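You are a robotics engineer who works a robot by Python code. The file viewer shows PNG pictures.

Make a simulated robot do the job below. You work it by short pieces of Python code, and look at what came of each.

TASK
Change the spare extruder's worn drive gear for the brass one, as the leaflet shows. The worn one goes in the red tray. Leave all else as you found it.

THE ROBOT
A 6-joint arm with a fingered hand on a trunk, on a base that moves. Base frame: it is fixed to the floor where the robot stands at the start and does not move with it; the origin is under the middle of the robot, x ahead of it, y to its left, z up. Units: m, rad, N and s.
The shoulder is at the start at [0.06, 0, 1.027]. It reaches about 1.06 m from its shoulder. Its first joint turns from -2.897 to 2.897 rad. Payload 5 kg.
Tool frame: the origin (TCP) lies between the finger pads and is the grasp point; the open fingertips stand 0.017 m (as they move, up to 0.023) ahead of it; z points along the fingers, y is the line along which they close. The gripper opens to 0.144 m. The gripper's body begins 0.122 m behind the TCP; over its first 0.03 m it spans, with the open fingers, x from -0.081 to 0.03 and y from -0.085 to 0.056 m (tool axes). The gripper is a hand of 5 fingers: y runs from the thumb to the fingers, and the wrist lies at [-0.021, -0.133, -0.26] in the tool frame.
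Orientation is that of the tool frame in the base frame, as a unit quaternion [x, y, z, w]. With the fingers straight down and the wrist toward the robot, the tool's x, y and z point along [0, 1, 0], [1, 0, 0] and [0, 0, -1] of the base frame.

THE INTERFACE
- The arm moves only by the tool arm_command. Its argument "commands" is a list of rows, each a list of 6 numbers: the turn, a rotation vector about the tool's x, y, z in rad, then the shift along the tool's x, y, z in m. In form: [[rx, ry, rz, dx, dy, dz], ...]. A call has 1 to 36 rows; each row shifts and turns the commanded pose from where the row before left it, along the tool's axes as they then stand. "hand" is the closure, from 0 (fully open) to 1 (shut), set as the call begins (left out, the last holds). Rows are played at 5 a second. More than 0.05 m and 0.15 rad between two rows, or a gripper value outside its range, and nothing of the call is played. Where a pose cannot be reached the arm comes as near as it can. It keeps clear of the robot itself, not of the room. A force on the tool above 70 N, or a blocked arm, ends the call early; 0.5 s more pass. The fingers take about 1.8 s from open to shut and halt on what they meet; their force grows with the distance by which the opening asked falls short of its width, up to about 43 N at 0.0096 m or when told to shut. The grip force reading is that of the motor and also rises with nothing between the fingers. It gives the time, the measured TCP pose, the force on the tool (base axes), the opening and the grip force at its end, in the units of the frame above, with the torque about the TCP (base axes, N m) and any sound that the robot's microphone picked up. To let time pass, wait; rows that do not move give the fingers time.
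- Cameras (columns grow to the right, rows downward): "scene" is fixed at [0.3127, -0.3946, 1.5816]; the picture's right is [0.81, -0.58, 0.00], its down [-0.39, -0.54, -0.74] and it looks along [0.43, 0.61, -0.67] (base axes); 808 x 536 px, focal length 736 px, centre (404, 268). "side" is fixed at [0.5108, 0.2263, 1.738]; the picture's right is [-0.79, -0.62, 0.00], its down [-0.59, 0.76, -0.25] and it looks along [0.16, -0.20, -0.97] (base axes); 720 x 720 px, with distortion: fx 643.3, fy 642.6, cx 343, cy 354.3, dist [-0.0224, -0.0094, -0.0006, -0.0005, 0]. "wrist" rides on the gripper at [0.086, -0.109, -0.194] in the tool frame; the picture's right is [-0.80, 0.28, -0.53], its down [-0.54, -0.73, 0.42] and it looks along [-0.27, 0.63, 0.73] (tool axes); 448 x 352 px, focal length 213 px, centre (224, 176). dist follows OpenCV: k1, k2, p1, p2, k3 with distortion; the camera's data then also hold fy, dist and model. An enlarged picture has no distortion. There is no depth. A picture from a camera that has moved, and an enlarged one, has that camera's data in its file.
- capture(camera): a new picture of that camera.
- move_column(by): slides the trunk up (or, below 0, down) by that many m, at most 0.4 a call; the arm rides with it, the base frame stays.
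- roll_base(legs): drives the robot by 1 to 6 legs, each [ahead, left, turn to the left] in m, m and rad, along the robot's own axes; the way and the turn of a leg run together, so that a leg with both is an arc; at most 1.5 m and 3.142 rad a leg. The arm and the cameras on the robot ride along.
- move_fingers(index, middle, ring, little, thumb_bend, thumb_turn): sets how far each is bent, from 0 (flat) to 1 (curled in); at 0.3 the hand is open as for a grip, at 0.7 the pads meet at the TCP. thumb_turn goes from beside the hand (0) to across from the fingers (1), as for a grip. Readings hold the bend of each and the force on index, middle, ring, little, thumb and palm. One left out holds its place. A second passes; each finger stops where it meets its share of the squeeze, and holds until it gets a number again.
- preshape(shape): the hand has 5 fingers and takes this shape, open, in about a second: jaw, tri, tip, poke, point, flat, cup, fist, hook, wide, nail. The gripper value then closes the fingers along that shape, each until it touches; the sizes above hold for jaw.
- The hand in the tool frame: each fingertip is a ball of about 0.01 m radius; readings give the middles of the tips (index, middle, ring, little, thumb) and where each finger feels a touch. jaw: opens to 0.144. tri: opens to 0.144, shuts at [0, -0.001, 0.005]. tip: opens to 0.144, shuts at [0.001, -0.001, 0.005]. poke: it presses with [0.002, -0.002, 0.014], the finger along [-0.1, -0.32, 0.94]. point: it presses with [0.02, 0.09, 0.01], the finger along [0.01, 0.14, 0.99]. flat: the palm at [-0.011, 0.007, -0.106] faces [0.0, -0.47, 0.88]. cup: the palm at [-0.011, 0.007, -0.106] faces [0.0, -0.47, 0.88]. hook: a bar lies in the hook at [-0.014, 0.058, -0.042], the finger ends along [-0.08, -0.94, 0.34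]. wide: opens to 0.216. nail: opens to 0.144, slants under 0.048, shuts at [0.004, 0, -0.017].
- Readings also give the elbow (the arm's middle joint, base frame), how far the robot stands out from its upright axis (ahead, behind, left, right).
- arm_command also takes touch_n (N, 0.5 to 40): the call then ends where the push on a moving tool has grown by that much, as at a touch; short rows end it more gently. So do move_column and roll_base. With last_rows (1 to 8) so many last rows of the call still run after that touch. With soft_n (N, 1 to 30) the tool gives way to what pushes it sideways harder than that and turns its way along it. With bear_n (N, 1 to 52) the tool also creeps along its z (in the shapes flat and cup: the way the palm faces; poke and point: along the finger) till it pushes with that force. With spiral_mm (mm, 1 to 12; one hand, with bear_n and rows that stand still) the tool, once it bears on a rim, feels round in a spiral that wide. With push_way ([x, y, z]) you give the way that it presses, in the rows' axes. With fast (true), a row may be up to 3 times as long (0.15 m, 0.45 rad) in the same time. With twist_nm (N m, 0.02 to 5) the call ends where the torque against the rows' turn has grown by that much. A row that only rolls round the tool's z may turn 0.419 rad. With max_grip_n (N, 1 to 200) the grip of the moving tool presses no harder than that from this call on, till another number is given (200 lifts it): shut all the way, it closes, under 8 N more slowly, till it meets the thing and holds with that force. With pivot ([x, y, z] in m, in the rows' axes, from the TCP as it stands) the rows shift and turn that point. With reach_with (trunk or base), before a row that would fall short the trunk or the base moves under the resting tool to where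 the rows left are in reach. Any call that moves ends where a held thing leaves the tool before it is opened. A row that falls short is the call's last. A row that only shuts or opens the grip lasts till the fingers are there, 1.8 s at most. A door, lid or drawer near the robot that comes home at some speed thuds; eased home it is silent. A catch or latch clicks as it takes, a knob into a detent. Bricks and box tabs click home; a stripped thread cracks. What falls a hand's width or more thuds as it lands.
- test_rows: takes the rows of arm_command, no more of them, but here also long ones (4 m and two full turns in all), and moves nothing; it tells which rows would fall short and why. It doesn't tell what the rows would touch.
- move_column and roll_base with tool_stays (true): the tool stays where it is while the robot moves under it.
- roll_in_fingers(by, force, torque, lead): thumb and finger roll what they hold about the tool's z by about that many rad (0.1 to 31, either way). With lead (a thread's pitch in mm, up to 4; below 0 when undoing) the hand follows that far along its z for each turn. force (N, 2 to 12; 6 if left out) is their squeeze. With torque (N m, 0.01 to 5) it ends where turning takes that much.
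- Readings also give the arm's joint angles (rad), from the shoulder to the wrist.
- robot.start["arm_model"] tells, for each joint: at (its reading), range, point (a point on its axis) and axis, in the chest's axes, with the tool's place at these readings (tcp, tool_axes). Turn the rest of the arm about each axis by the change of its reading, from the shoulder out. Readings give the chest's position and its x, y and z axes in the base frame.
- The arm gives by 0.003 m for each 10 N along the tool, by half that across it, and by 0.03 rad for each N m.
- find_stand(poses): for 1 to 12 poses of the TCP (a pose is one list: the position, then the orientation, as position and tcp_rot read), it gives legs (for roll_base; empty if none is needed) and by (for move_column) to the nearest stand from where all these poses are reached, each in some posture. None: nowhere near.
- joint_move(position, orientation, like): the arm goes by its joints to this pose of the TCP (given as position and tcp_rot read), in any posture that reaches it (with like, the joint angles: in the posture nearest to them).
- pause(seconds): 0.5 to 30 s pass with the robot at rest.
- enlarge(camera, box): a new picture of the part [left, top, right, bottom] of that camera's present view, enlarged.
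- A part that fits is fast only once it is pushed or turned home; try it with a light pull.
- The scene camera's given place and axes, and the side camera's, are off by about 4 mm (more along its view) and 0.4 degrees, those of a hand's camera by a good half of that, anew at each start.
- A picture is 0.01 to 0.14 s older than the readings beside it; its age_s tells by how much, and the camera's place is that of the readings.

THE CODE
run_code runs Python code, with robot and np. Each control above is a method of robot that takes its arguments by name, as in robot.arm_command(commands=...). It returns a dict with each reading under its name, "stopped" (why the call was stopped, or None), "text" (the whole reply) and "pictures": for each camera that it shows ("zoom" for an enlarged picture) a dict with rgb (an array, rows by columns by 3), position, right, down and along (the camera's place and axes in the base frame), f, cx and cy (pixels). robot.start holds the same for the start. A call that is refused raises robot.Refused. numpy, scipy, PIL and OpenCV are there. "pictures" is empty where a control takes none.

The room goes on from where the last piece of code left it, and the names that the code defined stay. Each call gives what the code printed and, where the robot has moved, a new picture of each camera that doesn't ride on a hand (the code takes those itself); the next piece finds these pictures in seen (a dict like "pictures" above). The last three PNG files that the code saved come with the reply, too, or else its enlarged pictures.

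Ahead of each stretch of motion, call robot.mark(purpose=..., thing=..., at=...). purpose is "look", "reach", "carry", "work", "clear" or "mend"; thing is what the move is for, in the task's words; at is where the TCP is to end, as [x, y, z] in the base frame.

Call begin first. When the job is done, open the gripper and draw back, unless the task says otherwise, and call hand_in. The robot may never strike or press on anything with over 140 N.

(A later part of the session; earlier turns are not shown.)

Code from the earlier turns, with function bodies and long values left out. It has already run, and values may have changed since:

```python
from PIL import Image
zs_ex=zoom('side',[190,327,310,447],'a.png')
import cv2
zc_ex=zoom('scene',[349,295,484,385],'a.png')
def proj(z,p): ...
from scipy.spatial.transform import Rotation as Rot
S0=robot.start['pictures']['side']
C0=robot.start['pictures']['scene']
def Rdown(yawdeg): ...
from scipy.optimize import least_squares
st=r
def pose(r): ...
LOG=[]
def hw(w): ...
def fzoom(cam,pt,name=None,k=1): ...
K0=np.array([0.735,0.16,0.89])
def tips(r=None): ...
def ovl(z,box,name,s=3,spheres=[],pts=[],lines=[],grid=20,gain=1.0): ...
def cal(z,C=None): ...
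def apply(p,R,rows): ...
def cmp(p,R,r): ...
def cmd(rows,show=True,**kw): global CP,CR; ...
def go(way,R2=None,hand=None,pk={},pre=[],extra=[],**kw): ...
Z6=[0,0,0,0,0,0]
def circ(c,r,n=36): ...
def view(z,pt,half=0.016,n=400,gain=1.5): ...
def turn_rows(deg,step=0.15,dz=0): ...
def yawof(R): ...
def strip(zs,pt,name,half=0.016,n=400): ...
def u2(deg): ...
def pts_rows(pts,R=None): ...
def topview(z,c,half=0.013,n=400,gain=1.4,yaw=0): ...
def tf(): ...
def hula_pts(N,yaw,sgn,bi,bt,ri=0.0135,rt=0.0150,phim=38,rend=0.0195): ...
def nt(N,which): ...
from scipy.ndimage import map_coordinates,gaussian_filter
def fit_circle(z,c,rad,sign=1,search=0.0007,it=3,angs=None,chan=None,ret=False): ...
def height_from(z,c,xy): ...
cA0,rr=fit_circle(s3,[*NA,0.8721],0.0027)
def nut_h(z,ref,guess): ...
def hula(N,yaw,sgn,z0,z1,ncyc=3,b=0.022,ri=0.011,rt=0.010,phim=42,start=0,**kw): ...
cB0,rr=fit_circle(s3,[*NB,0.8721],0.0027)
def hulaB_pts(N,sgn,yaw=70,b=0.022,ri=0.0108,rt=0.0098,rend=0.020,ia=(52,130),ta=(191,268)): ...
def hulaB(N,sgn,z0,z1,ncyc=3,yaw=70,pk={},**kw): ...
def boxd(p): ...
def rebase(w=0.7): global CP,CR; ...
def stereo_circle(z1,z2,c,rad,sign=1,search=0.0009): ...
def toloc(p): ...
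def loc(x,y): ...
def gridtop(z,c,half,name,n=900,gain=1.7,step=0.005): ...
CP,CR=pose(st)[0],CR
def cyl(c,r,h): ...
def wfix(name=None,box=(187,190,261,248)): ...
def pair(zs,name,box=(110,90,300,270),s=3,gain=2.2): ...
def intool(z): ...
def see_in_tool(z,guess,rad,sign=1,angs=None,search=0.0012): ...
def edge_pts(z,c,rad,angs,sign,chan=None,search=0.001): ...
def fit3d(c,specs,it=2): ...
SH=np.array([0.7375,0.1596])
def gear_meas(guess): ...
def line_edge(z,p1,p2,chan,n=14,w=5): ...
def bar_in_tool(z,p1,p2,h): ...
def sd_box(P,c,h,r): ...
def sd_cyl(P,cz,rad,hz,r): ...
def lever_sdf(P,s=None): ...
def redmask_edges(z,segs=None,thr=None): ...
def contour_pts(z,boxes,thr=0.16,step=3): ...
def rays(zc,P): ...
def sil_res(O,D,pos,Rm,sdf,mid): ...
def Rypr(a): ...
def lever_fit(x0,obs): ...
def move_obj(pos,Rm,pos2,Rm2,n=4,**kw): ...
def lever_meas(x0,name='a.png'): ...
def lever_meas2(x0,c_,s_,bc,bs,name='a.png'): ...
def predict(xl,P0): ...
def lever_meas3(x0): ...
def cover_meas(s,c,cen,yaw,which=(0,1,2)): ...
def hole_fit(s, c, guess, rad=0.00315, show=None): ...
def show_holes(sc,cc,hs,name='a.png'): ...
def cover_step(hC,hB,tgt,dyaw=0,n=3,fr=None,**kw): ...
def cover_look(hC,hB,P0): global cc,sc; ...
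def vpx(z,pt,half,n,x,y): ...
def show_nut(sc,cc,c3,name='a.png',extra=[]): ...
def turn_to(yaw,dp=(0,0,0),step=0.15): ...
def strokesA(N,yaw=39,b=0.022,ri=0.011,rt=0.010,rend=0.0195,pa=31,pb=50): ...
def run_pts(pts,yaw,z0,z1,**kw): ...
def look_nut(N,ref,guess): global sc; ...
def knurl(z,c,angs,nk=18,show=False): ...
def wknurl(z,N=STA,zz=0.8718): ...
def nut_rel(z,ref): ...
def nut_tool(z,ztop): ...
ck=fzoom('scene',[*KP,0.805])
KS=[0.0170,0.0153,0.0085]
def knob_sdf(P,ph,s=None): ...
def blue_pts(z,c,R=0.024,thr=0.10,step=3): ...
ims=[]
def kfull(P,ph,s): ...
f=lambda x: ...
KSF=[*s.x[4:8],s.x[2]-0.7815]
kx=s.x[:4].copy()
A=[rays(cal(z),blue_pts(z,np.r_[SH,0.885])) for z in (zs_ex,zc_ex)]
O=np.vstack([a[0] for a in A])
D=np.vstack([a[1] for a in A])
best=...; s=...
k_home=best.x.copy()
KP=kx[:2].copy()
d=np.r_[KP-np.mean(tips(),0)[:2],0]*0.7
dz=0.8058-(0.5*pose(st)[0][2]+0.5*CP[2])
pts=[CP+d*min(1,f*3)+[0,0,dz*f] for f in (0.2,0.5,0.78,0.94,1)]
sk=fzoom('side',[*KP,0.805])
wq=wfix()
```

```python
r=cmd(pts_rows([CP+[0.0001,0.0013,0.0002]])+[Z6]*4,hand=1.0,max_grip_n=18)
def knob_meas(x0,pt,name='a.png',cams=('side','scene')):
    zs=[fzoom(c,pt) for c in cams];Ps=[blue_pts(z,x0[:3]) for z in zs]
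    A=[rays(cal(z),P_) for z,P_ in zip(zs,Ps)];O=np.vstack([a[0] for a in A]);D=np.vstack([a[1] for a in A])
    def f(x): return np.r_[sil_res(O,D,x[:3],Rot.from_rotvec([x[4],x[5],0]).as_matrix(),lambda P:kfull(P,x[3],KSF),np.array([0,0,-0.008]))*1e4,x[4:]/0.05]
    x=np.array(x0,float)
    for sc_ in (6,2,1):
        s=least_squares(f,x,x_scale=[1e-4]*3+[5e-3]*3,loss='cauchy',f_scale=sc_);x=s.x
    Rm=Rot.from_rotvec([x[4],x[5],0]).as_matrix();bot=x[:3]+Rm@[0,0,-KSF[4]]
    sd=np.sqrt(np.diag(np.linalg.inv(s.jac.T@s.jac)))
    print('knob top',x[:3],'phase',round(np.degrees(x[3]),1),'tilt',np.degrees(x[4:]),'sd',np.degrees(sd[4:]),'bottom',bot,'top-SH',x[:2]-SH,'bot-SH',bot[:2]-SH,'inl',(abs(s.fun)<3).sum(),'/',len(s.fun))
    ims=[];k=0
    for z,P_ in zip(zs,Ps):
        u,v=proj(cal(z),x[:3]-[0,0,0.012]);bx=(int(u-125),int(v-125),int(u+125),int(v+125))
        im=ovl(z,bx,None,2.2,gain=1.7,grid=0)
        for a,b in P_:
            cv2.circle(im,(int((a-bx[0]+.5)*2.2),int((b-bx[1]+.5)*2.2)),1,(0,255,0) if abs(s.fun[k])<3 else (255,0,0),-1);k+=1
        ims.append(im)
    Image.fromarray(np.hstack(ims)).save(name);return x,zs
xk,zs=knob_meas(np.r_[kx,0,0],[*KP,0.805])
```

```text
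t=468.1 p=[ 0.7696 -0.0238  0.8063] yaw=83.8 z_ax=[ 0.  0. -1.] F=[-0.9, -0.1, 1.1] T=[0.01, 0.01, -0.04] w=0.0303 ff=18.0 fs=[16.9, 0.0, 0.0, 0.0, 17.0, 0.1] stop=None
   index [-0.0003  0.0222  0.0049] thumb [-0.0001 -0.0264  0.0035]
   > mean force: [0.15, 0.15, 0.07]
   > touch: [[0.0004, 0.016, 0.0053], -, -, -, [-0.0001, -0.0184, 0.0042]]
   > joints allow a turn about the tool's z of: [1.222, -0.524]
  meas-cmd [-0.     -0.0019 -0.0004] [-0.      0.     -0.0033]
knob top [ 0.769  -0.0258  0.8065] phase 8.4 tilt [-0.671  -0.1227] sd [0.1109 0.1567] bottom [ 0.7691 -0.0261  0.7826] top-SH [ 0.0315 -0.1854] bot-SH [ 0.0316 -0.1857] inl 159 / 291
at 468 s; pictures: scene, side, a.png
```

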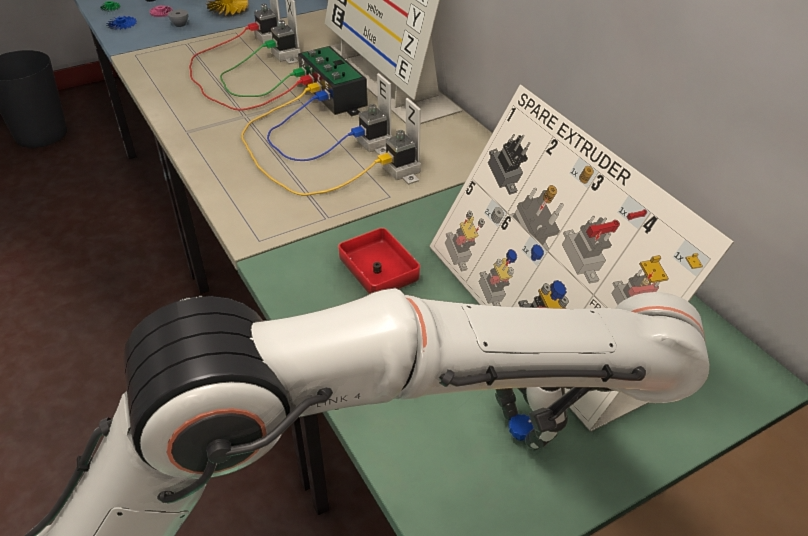

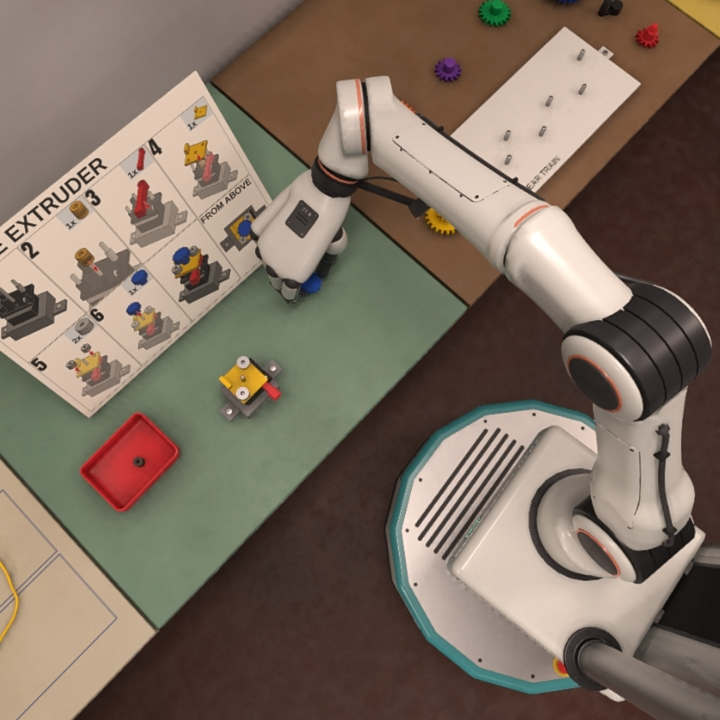

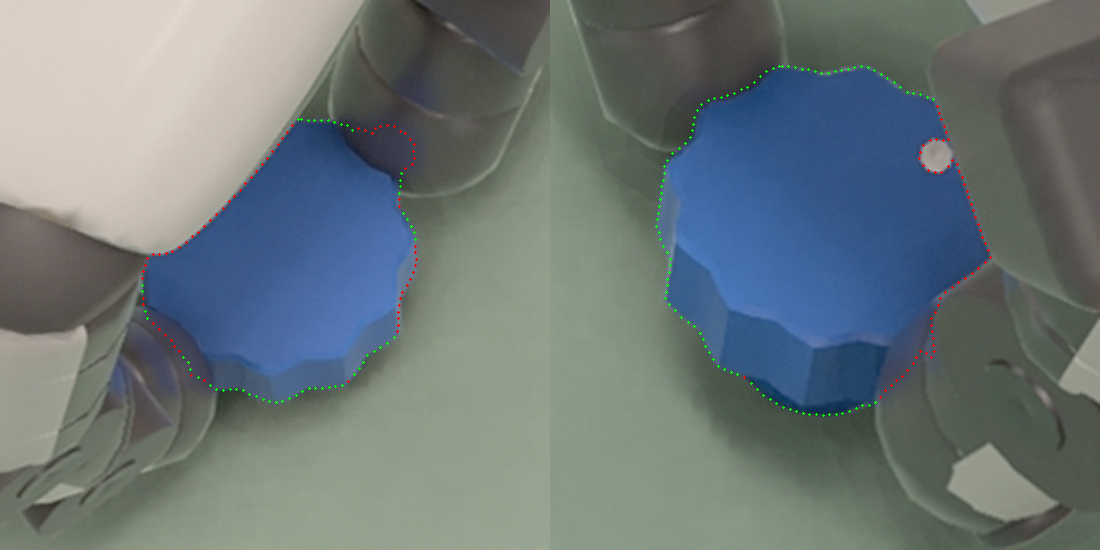

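```python
offK=xk[:3]-pose(st)[0]
T=np.r_[SH-offK[:2]*0.8,0.906]
robot.mark(purpose='carry',thing='blue knob onto the shaft',at=[float(T[0]),float(T[1]),0.8875])
rebase(0.6)
r=go([[CP[0],CP[1],0.865],[0.755,0.06,0.919],[T[0],T[1],0.919],T],Rdown(84),pk=dict(rnd=[0.025,0.04,0.012],acc=0.008,vend=0.005))
x0=xk.copy();x0[:3]=pose(st)[0]+offK
xk,zs=knob_meas(x0,[0.7375,0.16,0.892])
```

```text
t=471.1 p=[0.7382 0.1638 0.9049] yaw=83.8 z_ax=[-0.002   0.0001 -1.    ] F=[0.7, 0.3, 0.4] T=[-0.03, 0.0, -0.01] w=0.029 ff=8.2 fs=[7.1, 0.0, 0.1, 0.1, 7.2, 0.1] stop=None
   index [0.0001 0.0232 0.0058] thumb [-0.0001 -0.0264  0.0035]
   > touch: [[-0.0015, 0.0159, 0.0061], -, -, -, [0.0005, -0.018, 0.0036]]
   > joints allow a turn about the tool's z of: [3.491, -0.698]
  meas-cmd [ 0.0002  0.0026 -0.0011] [ 0.0001  0.002  -0.0033]
knob top [0.7387 0.1615 0.9052] phase 8.1 tilt [ 0.2979 -0.0457] sd [0.1874 0.1622] bottom [0.7387 0.1617 0.8813] top-SH [0.0012 0.0019] bot-SH [0.0012 0.0021] inl 154 / 322
at 471 s; pictures: scene, side, a.png
```

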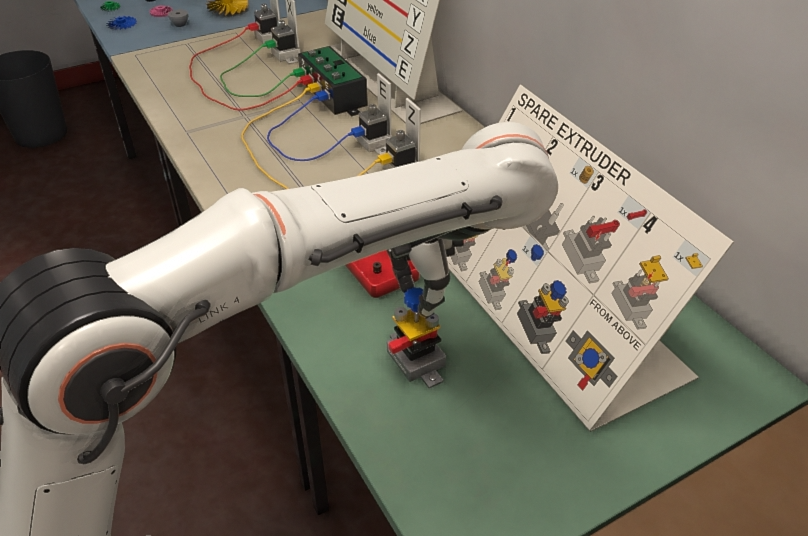

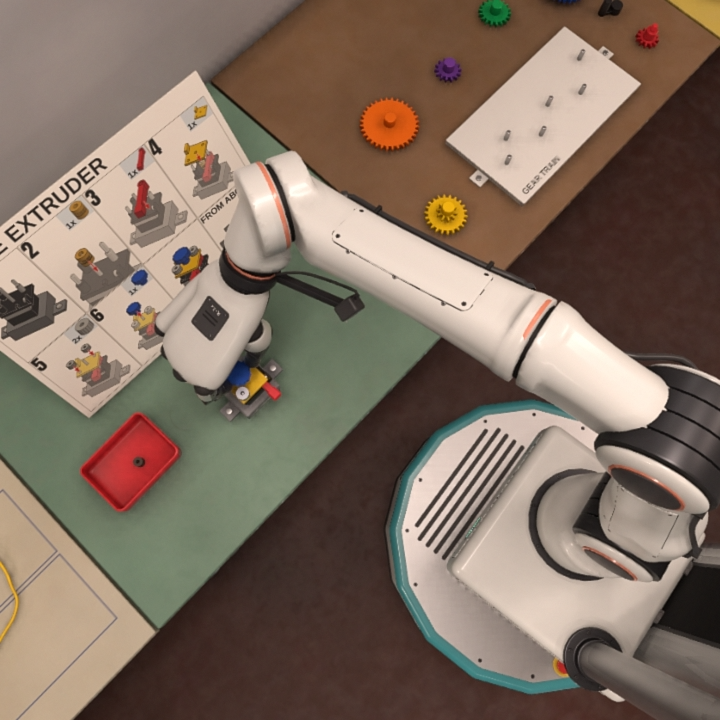

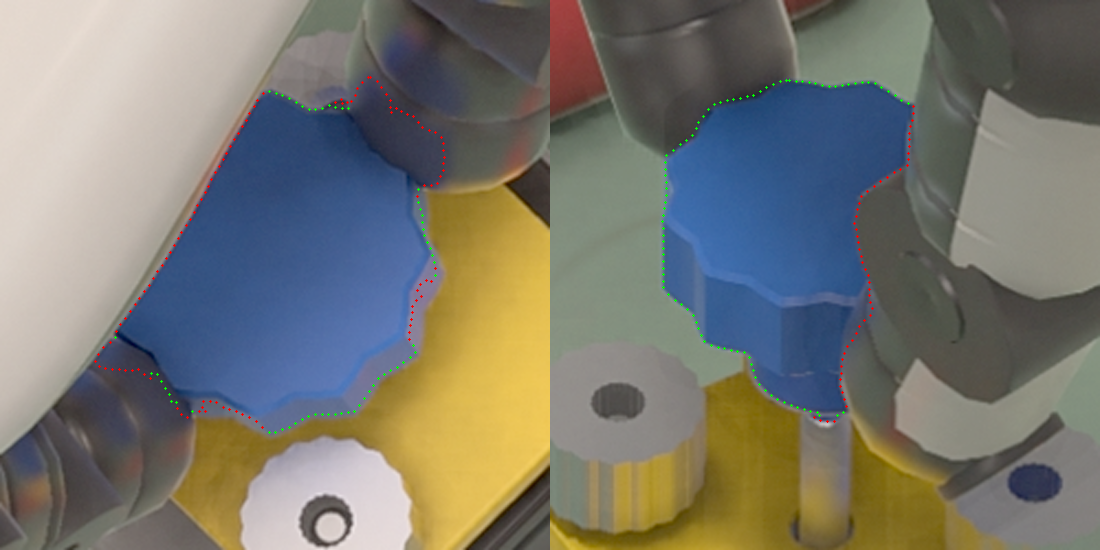

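```python
def knob_lines(x):
    Rm=Rot.from_rotvec([x[4],x[5],0]).as_matrix();rc,rv,H,rs_,L=KSF
    top=[np.array([r*np.cos(a),r*np.sin(a),0]) for r,a in zip([rc,rv]*12+[rc],x[3]+np.arange(25)*np.pi/12)]
    W=lambda P:[x[:3]+Rm@p for p in P]
    return [W(top),W([p-[0,0,H] for p in top]),W(circ([0,0,-L],rs_))]
def show_knob(zs,x,name='b.png'):
    ims=[]
    for z in zs:
        u,v=proj(cal(z),x[:3]-[0,0,0.010]);ims.append(ovl(cal(z),(int(u-100),int(v-100),int(u+100),int(v+100)),None,3,lines=knob_lines(x),gain=1.7,grid=0))
    Image.fromarray(np.hstack(ims)).save(name)
show_knob(zs,xk)
```

```text
at 471 s; pictures: b.png
```

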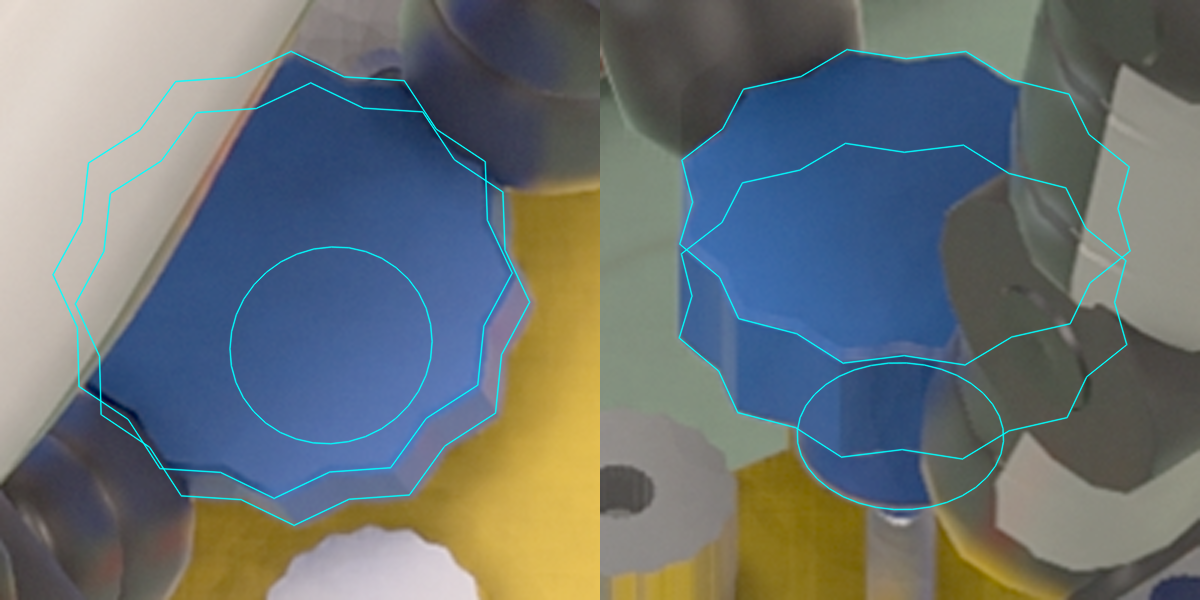

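```python
def knob_step(xk,rows,**kw):
    p0=pose(st)[0].copy();r=cmd(rows,**kw)
    x0=xk.copy();x0[:3]+=pose(st)[0]-p0
    return knob_meas(x0,[0.7375,0.16,0.892])
d=np.array([-0.0011,-0.0020,-0.003])
xk,zs=knob_step(xk,pts_rows([CP+d*f for f in (0.3,0.75,1)]))
```

```text
t=471.8 p=[0.7363 0.161  0.9029] yaw=83.8 z_ax=[ 0.  0. -1.] F=[0.1, 0.1, 0.8] T=[0.0, -0.02, 0.04] w=0.029 ff=8.4 fs=[7.1, 0.1, 0.0, 0.0, 7.2, 0.0] stop=None
   index [0.0001 0.0232 0.0058] thumb [-0.0001 -0.0264  0.0035]
   > touch: [[-0.0007, 0.0159, 0.0069], -, -, -, [0.0, -0.0171, 0.0043]]
   > joints allow a turn about the tool's z of: [3.491, -0.698]
  meas-cmd [-0.0006  0.0018 -0.0001] [-0.      0.     -0.0033]
knob top [0.7377 0.16   0.9026] phase 7.6 tilt [ 0.4256 -0.4266] sd [0.1365 0.1382] bottom [0.7378 0.1602 0.8787] top-SH [0.0002 0.0004] bot-SH [0.0003 0.0006] inl 141 / 321
at 472 s; pictures: scene, side, a.png
```

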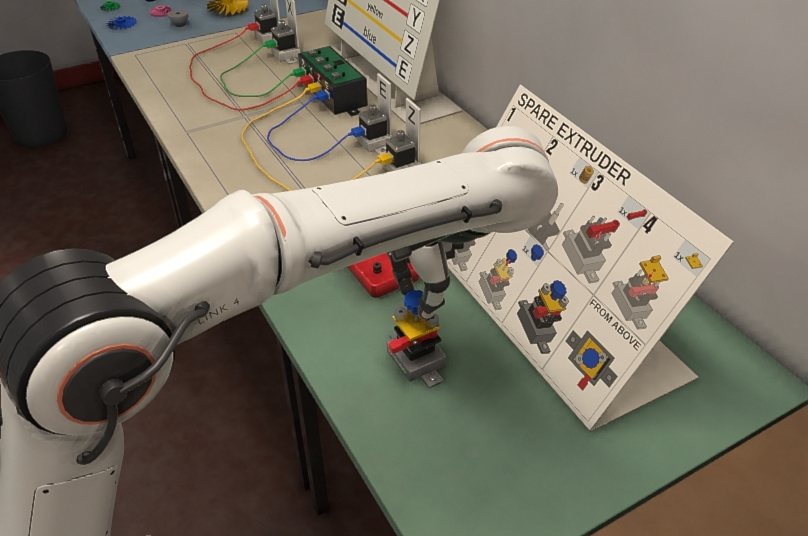

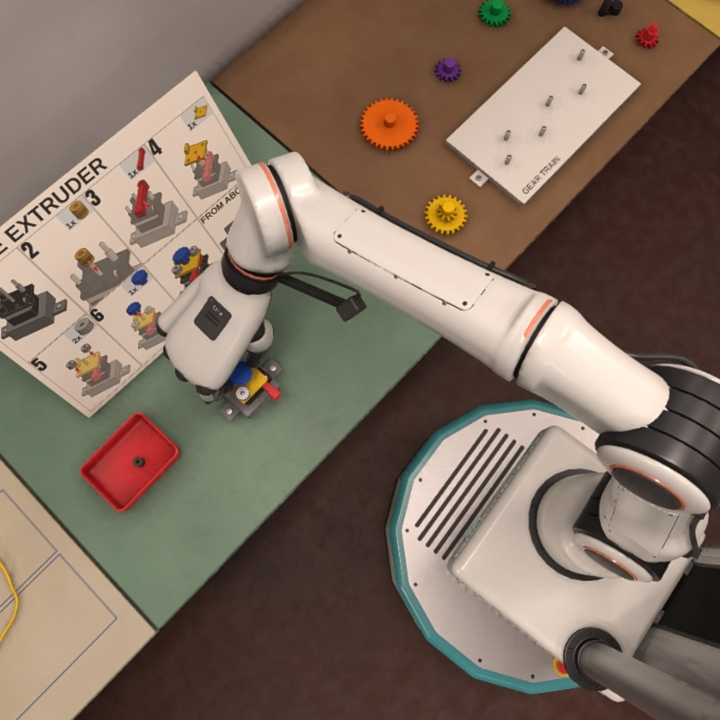

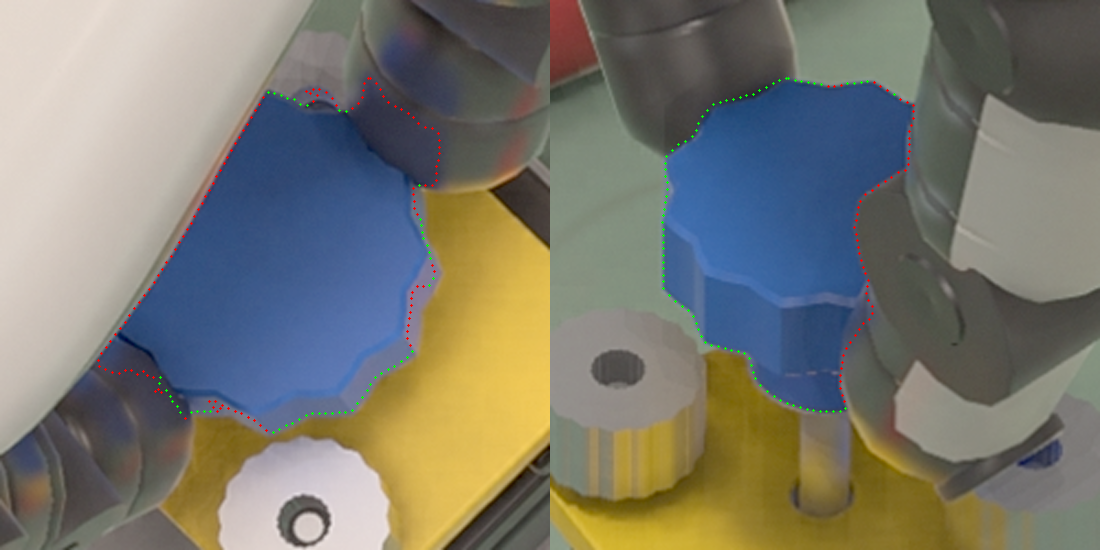

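```python
d=np.array([-0.0002,-0.0004,0])
pts=[CP+d+[0,0,dz] for dz in (-0.001,-0.003,-0.006,-0.009,-0.012,-0.0145,-0.0165)]
xk,zs=knob_step(xk,pts_rows(pts),touch_n=4)
```

```text
t=474.1 p=[0.7377 0.1611 0.8877] yaw=83.8 z_ax=[ 0.  0. -1.] F=[0.1, 0.7, -0.6] T=[0.01, -0.04, -0.01] w=0.0298 ff=12.3 fs=[12.1, 0.0, 0.1, 0.1, 11.6, 0.0] stop=stopped in row 7: the force on the tool changed by as much as was asked; the commanded pose now lies on the row's line, as far along as the tool got
   index [0.001  0.0225 0.0063] thumb [ 0.0014 -0.0265  0.0035]
   > touch: [[-0.0007, 0.015, 0.0062], -, -, -, [0.0007, -0.0177, 0.0044]]
   > joints allow a turn about the tool's z of: [3.665, -0.698]
   > heard: snap
   > stopped in row 7: the force on the tool changed by as much as was asked; the commanded pose now lies on the row's line, as far along as the tool got
  meas-cmd [0.001  0.0023 0.    ] [-0.      0.     -0.0033]
knob top [0.7375 0.1595 0.8869] phase 7.9 tilt [ 1.9176 -1.5211] sd [0.2053 0.2207] bottom [0.7381 0.1603 0.863 ] top-SH [-0.     -0.0001] bot-SH [0.0006 0.0007] inl 121 / 311
at 474 s; pictures: scene, side, a.png
```

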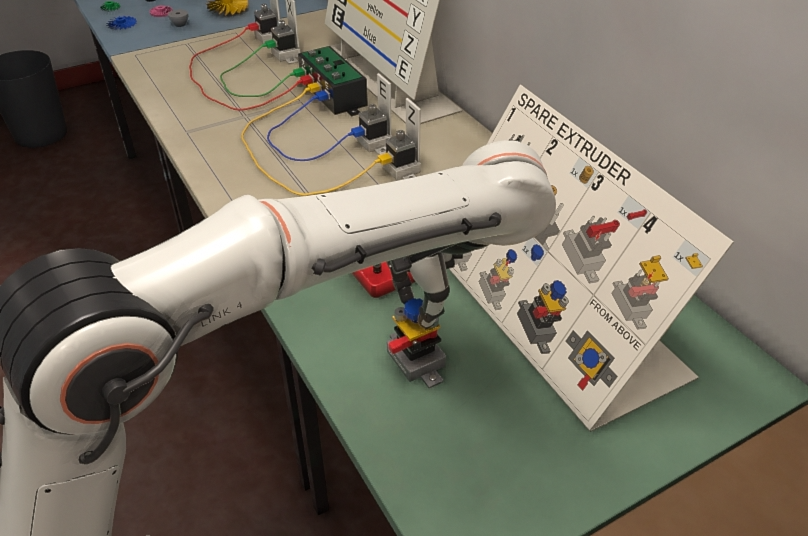

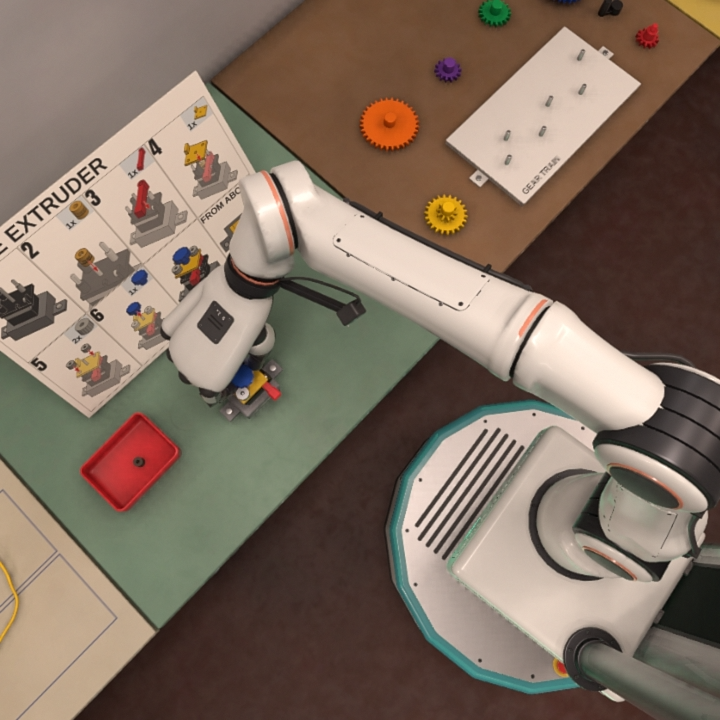

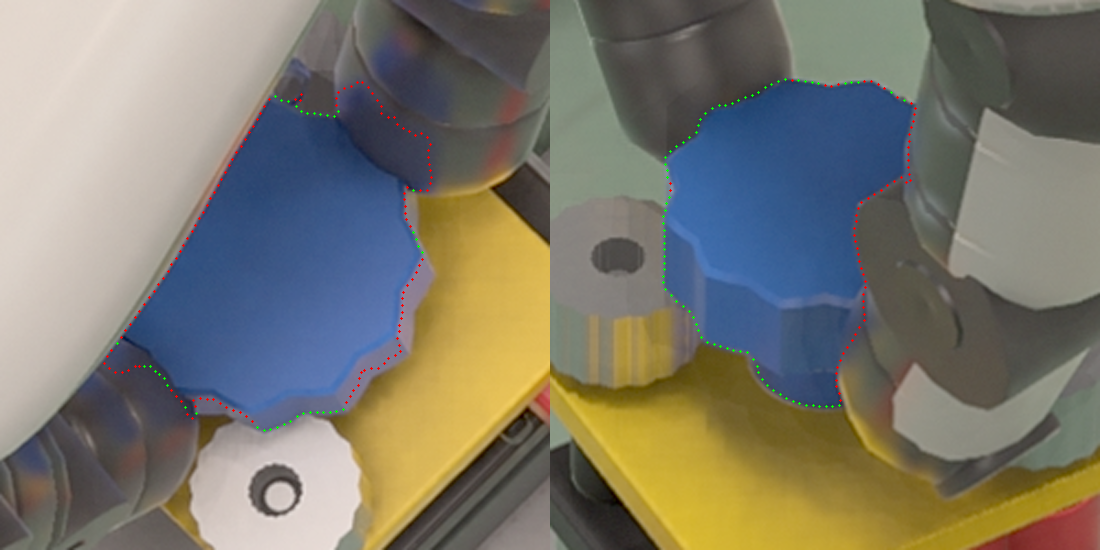

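```python
for r_ in LOG:
    p,R=pose(r_)
    if r_['time_s']<60 and np.linalg.norm(p[:2]-SH)<0.01: print(r_['time_s'],p,r_['contact_force'],r_['finger_force'],(r_['stopped'] or '')[:50],[l for l in r_['text'].split('\n') if 'heard' in l])
robot.mark(purpose='work',thing='blue knob: light pull to check that it holds',at=[0.7377,0.1611,0.889])
xk,zs=knob_step(xk,pts_rows([CP+[0,0,0.0006],CP+[0,0,0.0012],CP+[0,0,0.0018]])+[Z6]*2,touch_n=2.5)
```

```text
6.6 [0.7346 0.1594 0.9258] [-0.2, 0.2, -0.4] 0.1  []
8.5 [0.7372 0.1601 0.8876] [0.3, -0.3, 0.0] 0.0  []
10.8 [0.7369 0.1599 0.8875] [-2.3, 0.4, -0.9] 15.7  []
13.2 [0.7374 0.1597 0.9222] [0.1, -0.3, 0.0] 17.6  ['heard: pop']
t=475.5 p=[0.7377 0.161  0.8881] yaw=83.9 z_ax=[-0.002   0.0001 -1.    ] F=[-2.7, 0.6, -2.2] T=[0.05, 0.02, 0.01] w=0.028 ff=16.8 fs=[16.2, 0.0, 0.1, 0.1, 15.7, 0.0] stop=stopped in row 5: the force on the tool changed by as much as was asked; the commanded pose now lies on the row's line, as far along as the tool got
   index [-0.0004  0.0234  0.0061] thumb [ 0.0002 -0.0255  0.0036]
   > mean force: [-1.7, 0.83, -3.24]
   > touch: [[-0.001, 0.0155, 0.006], -, -, -, [-0.0002, -0.0184, 0.0045]]
   > joints allow a turn about the tool's z of: [3.665, -0.698]
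   > stopped in row 5: the force on the tool changed by as much as was asked; the commanded pose now lies on the row's line, as far along as the tool got
  meas-cmd [0.001  0.0022 0.    ] [ 0.0001  0.002  -0.0013]
knob top [0.7375 0.1596 0.887 ] phase 7.1 tilt [ 0.7119 -1.2772] sd [0.271  0.1516] bottom [0.738  0.1599 0.8631] top-SH [0. 0.] bot-SH [0.0005 0.0003] inl 126 / 312
at 476 s; pictures: scene, side, a.png
```

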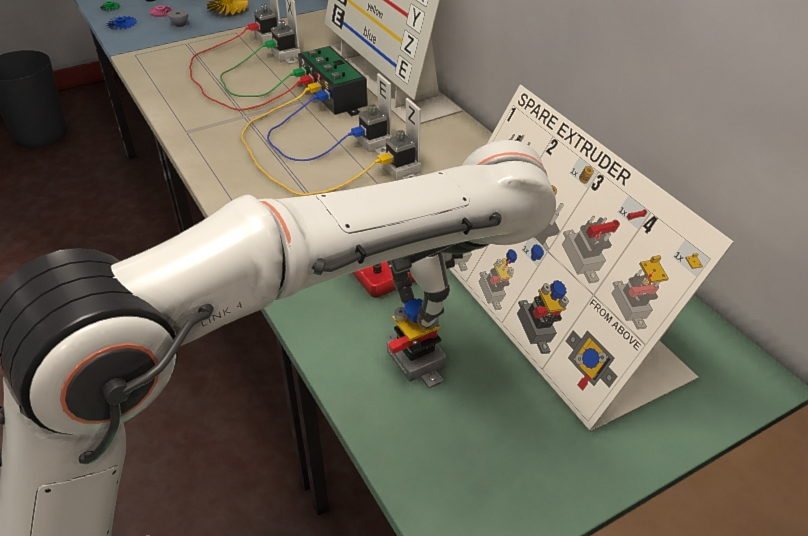

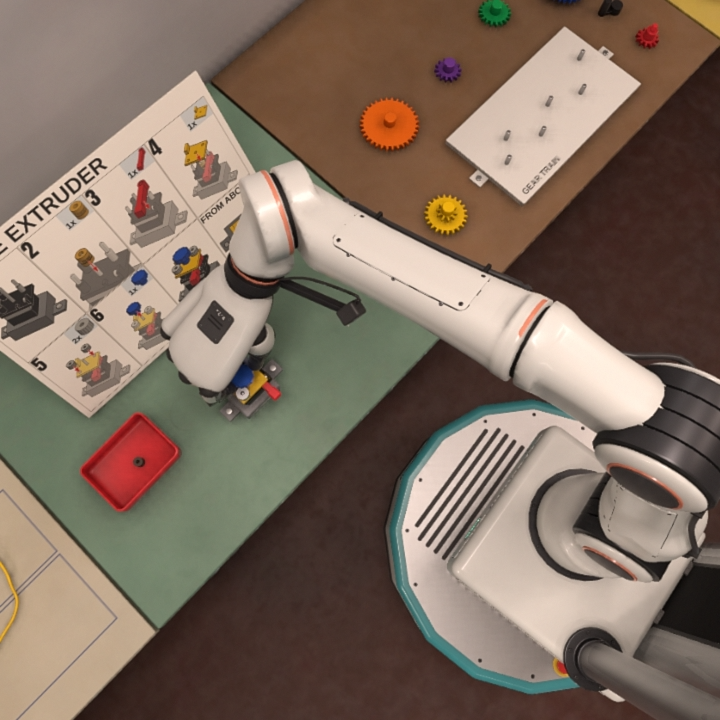

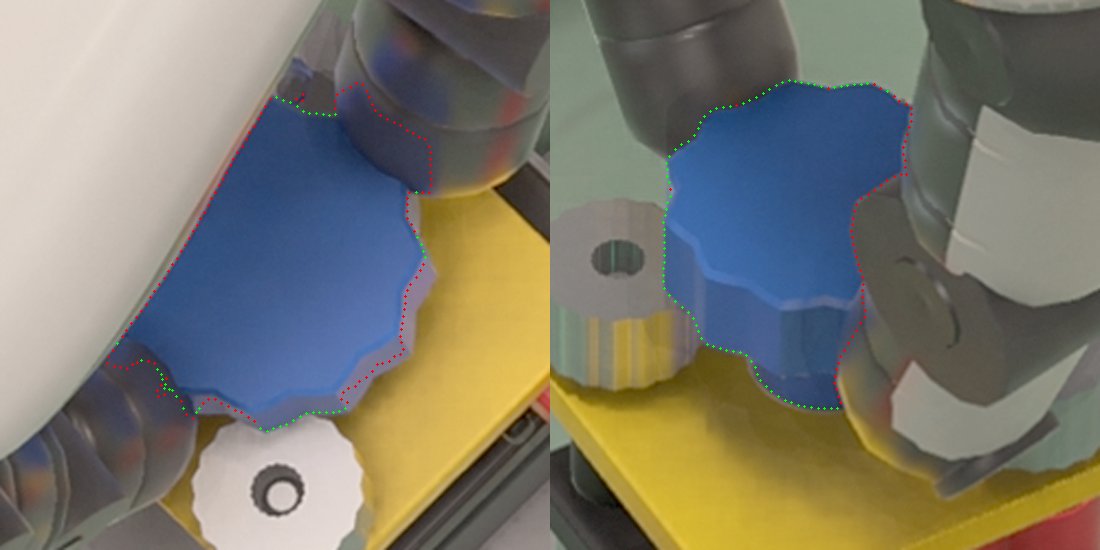

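```python
robot.mark(purpose='clear',thing='blue knob; job finished',at=[0.57,0.12,1.01])
rebase(0.7)
p=CP.copy()
r=go([[p[0],p[1],0.925]],hand=hw(0.05),pre=[Z6,Z6],pk=dict(acc=0.008,vend=0.025))
r=go([[p[0]-0.004,p[1],0.965],[0.57,0.12,1.01]],hand=0.0,pk=dict(rnd=0.035,acc=0.015,vend=0.01))
sF=fzoom('side',K0);cF=fzoom('scene',[0.735,0.16,0.86])
pt=np.array([0.73,0.158,0.855])
Image.fromarray(np.vstack([np.hstack([view(z,pt,half=0.06,n=560,gain=1.6) for z in zz]) for zz in ((zs_ex,zc_ex),(sF,cF))])).save('a.png')
xk,zs=knob_meas(xk,[0.7375,0.16,0.892],name='c.png');print('home',k_home)
print(nut_rel(sF,cA0),nut_rel(sF,cB0))
tS=fzoom('side',[0.80,0.348,0.79]);tC=fzoom('scene',[0.80,0.348,0.79])
Image.fromarray(np.hstack([view(z,np.array([0.80,0.348,0.79]),half=0.08,n=560,gain=1.6) for z in (tS,tC)])).save('b.png')
```

```text
t=478.1 p=[0.7382 0.1624 0.9253] yaw=83.9 z_ax=[-0.002   0.0001 -1.    ] F=[-0.6, -0.1, 0.2] T=[-0.03, 0.01, -0.02] w=0.0505 ff=0.1 fs=[0.0, 0.0, 0.1, 0.0, 0.1, 0.2] stop=None
   index [-0.0001  0.0343  0.0063] thumb [ 0.     -0.0373  0.0035]
   > joints allow a turn about the tool's z of: [3.491, -0.698]
  meas-cmd [0.0008 0.0021 0.0003] [ 0.0001  0.0015 -0.001 ]
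t=480.4 p=[0.5697 0.1207 1.0086] yaw=83.8 z_ax=[ 0.002  -0.0001 -1.    ] F=[0.2, 0.8, -0.3] T=[0.02, -0.04, -0.04] w=0.1365 ff=0.1 fs=[0.0, 0.0, 0.0, 0.0, 0.0, 0.1] stop=None
   index [0.0005 0.0806 0.0039] thumb [ 0.0001 -0.0834  0.003 ]
   > joints allow a turn about the tool's z of: [0.524, -0.698]
  meas-cmd [-0.0003  0.0007 -0.0014] [-0.0001 -0.0025 -0.003 ]
knob top [0.7374 0.1597 0.8869] phase 7.5 tilt [ 0.9943 -1.1876] sd [0.1162 0.1115] bottom [0.7379 0.1601 0.863 ] top-SH [-0.0001  0.0001] bot-SH [0.0004 0.0005] inl 241 / 306
home [0.7375 0.1597 0.887  0.1574]
(np.float64(0.87124), np.float64(0.00279), array([0.7515, 0.1426, 0.868 ]), np.float64(0.00149), np.float64(0.87187)) (np.float64(0.87123), np.float64(0.00277), array([0.7238, 0.1767, 0.868 ]), np.float64(0.00152), np.float64(0.87176))
at 484 s; pictures: scene, side, a.png, c.png, b.png
```

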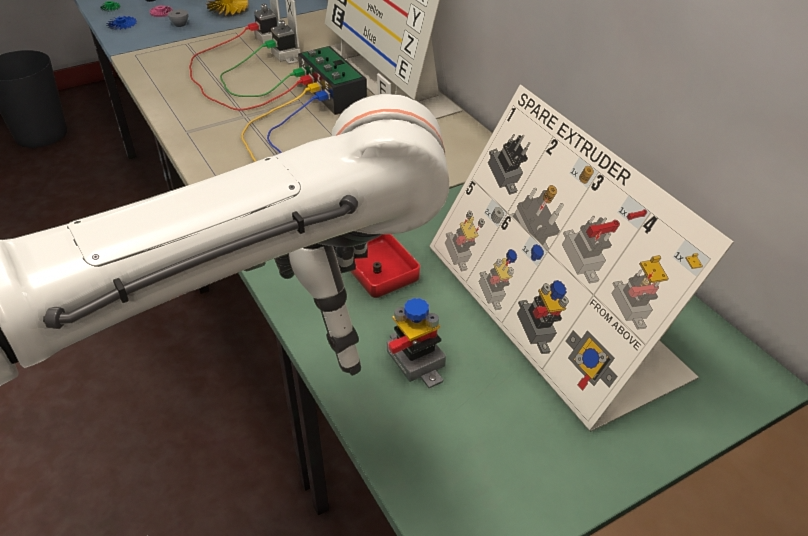

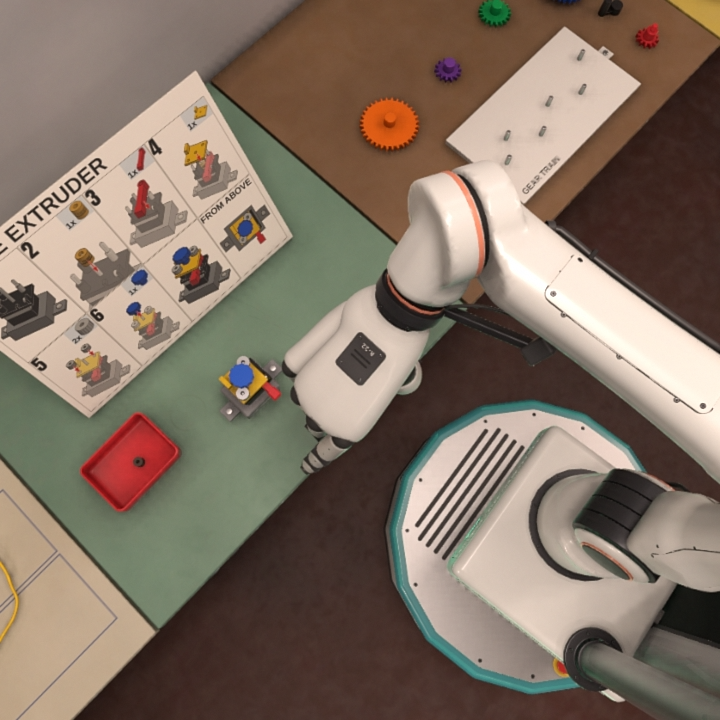

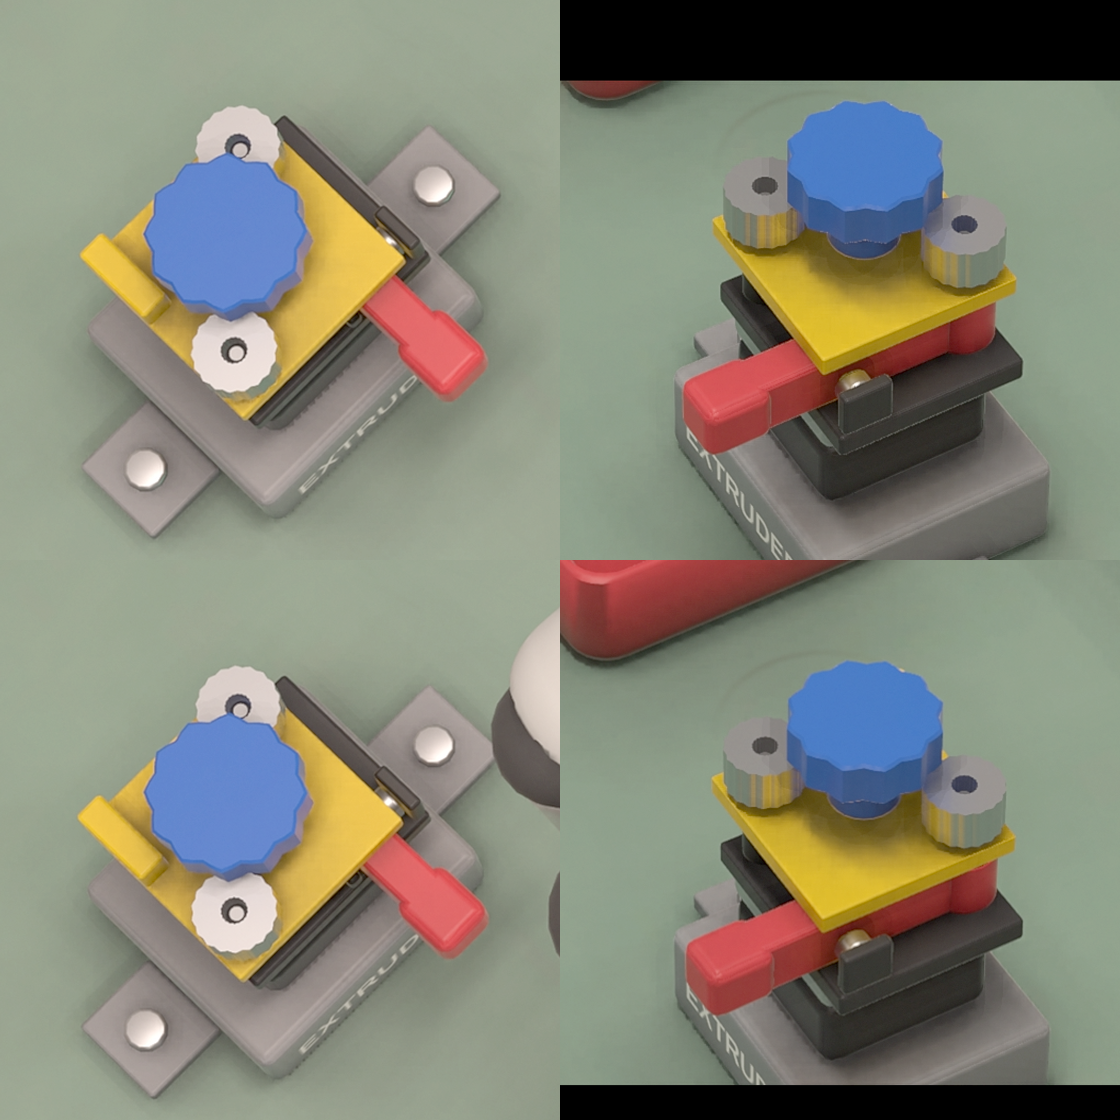

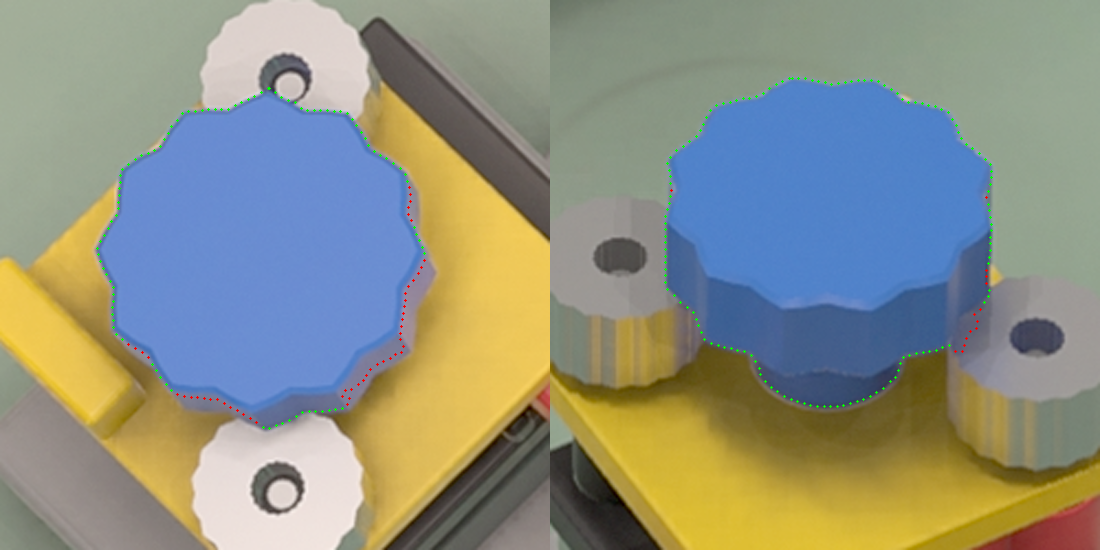

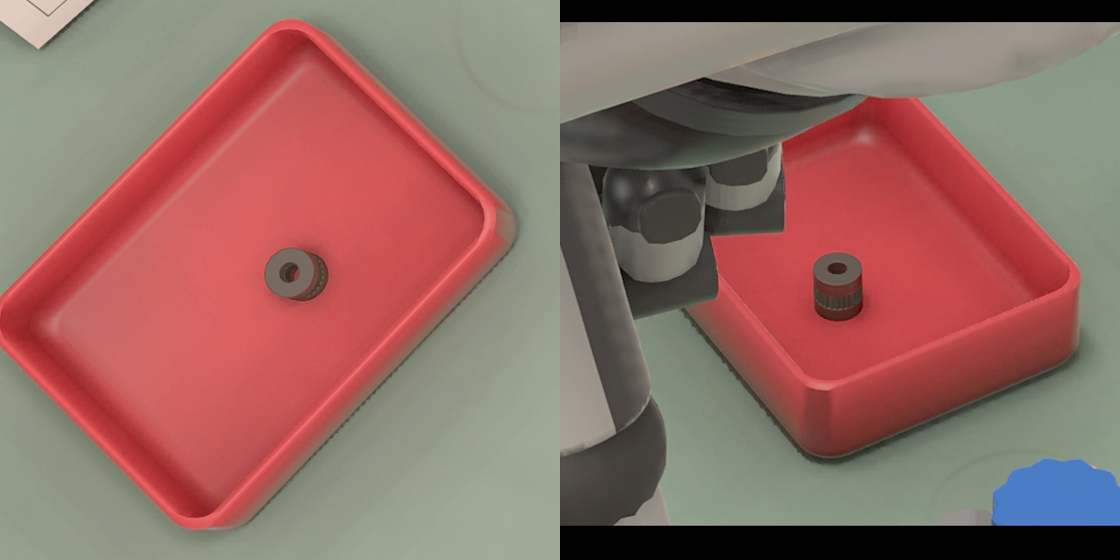

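```python
s_now=robot.capture(camera='side')['pictures']['side'];c_now=robot.capture(camera='scene')['pictures']['scene']
Image.fromarray(np.hstack([S0['rgb'],s_now['rgb']])).save('a.png')
Image.fromarray(np.hstack([C0['rgb'],c_now['rgb']])).save('b.png')
print([(r_['time_s'],l) for r_ in LOG for l in r_['text'].split('\n') if 'heard' in l])
print(max(np.linalg.norm(r_['contact_force']) for r_ in LOG))
```

```text
[(13.2, 'heard: pop'), (474.1, 'heard: snap')]
12.4935983607606
at 486 s; pictures: a.png, b.png
```

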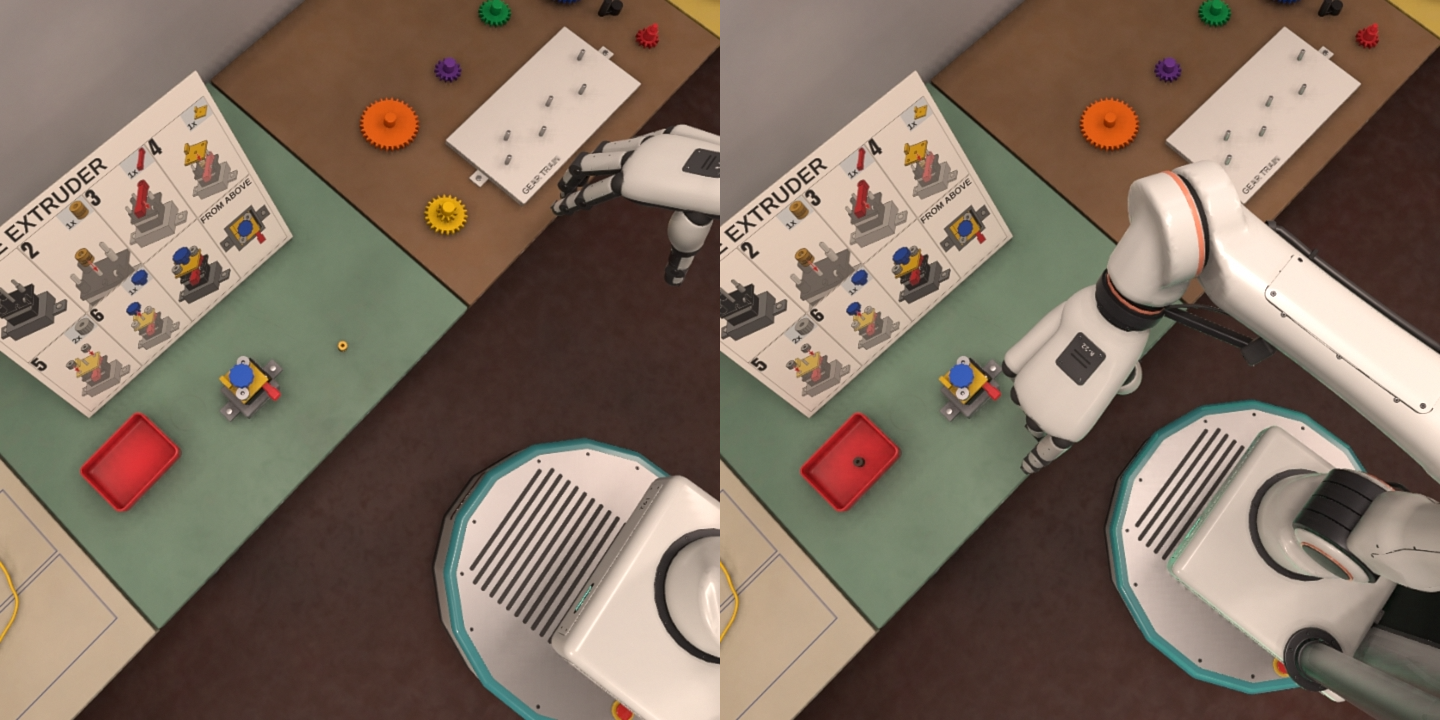

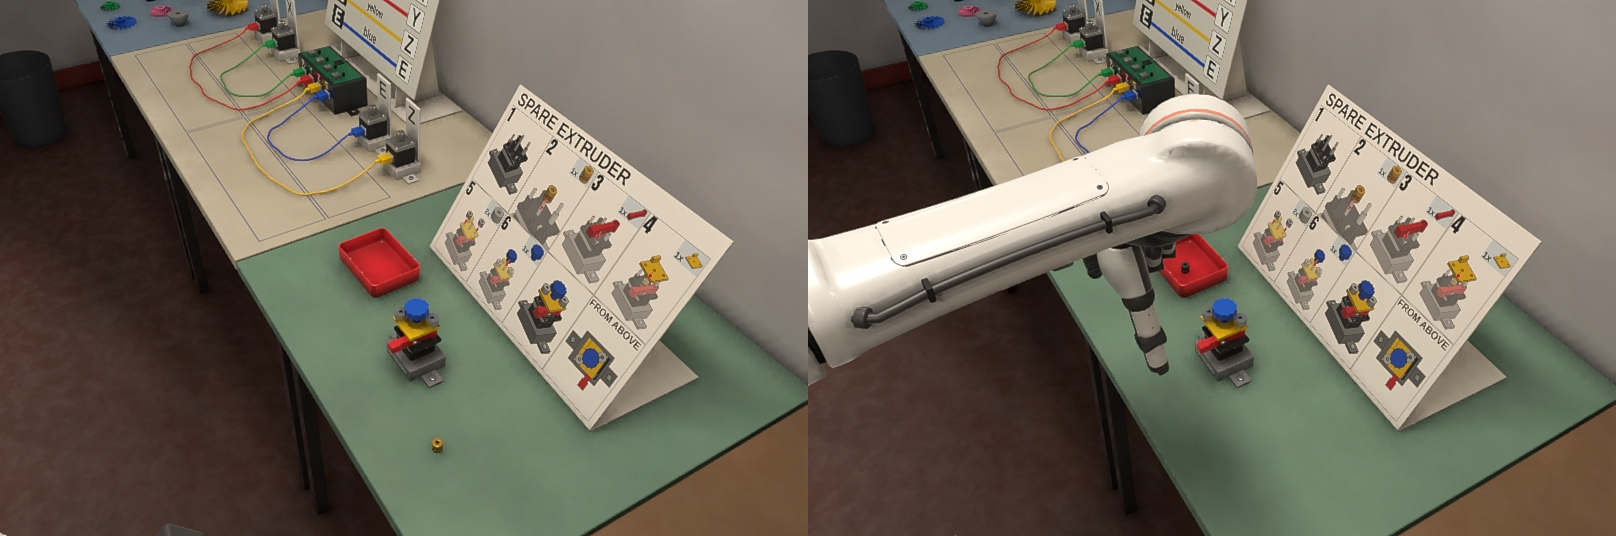

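Request:
hand_in()

```text
Handed in.
```

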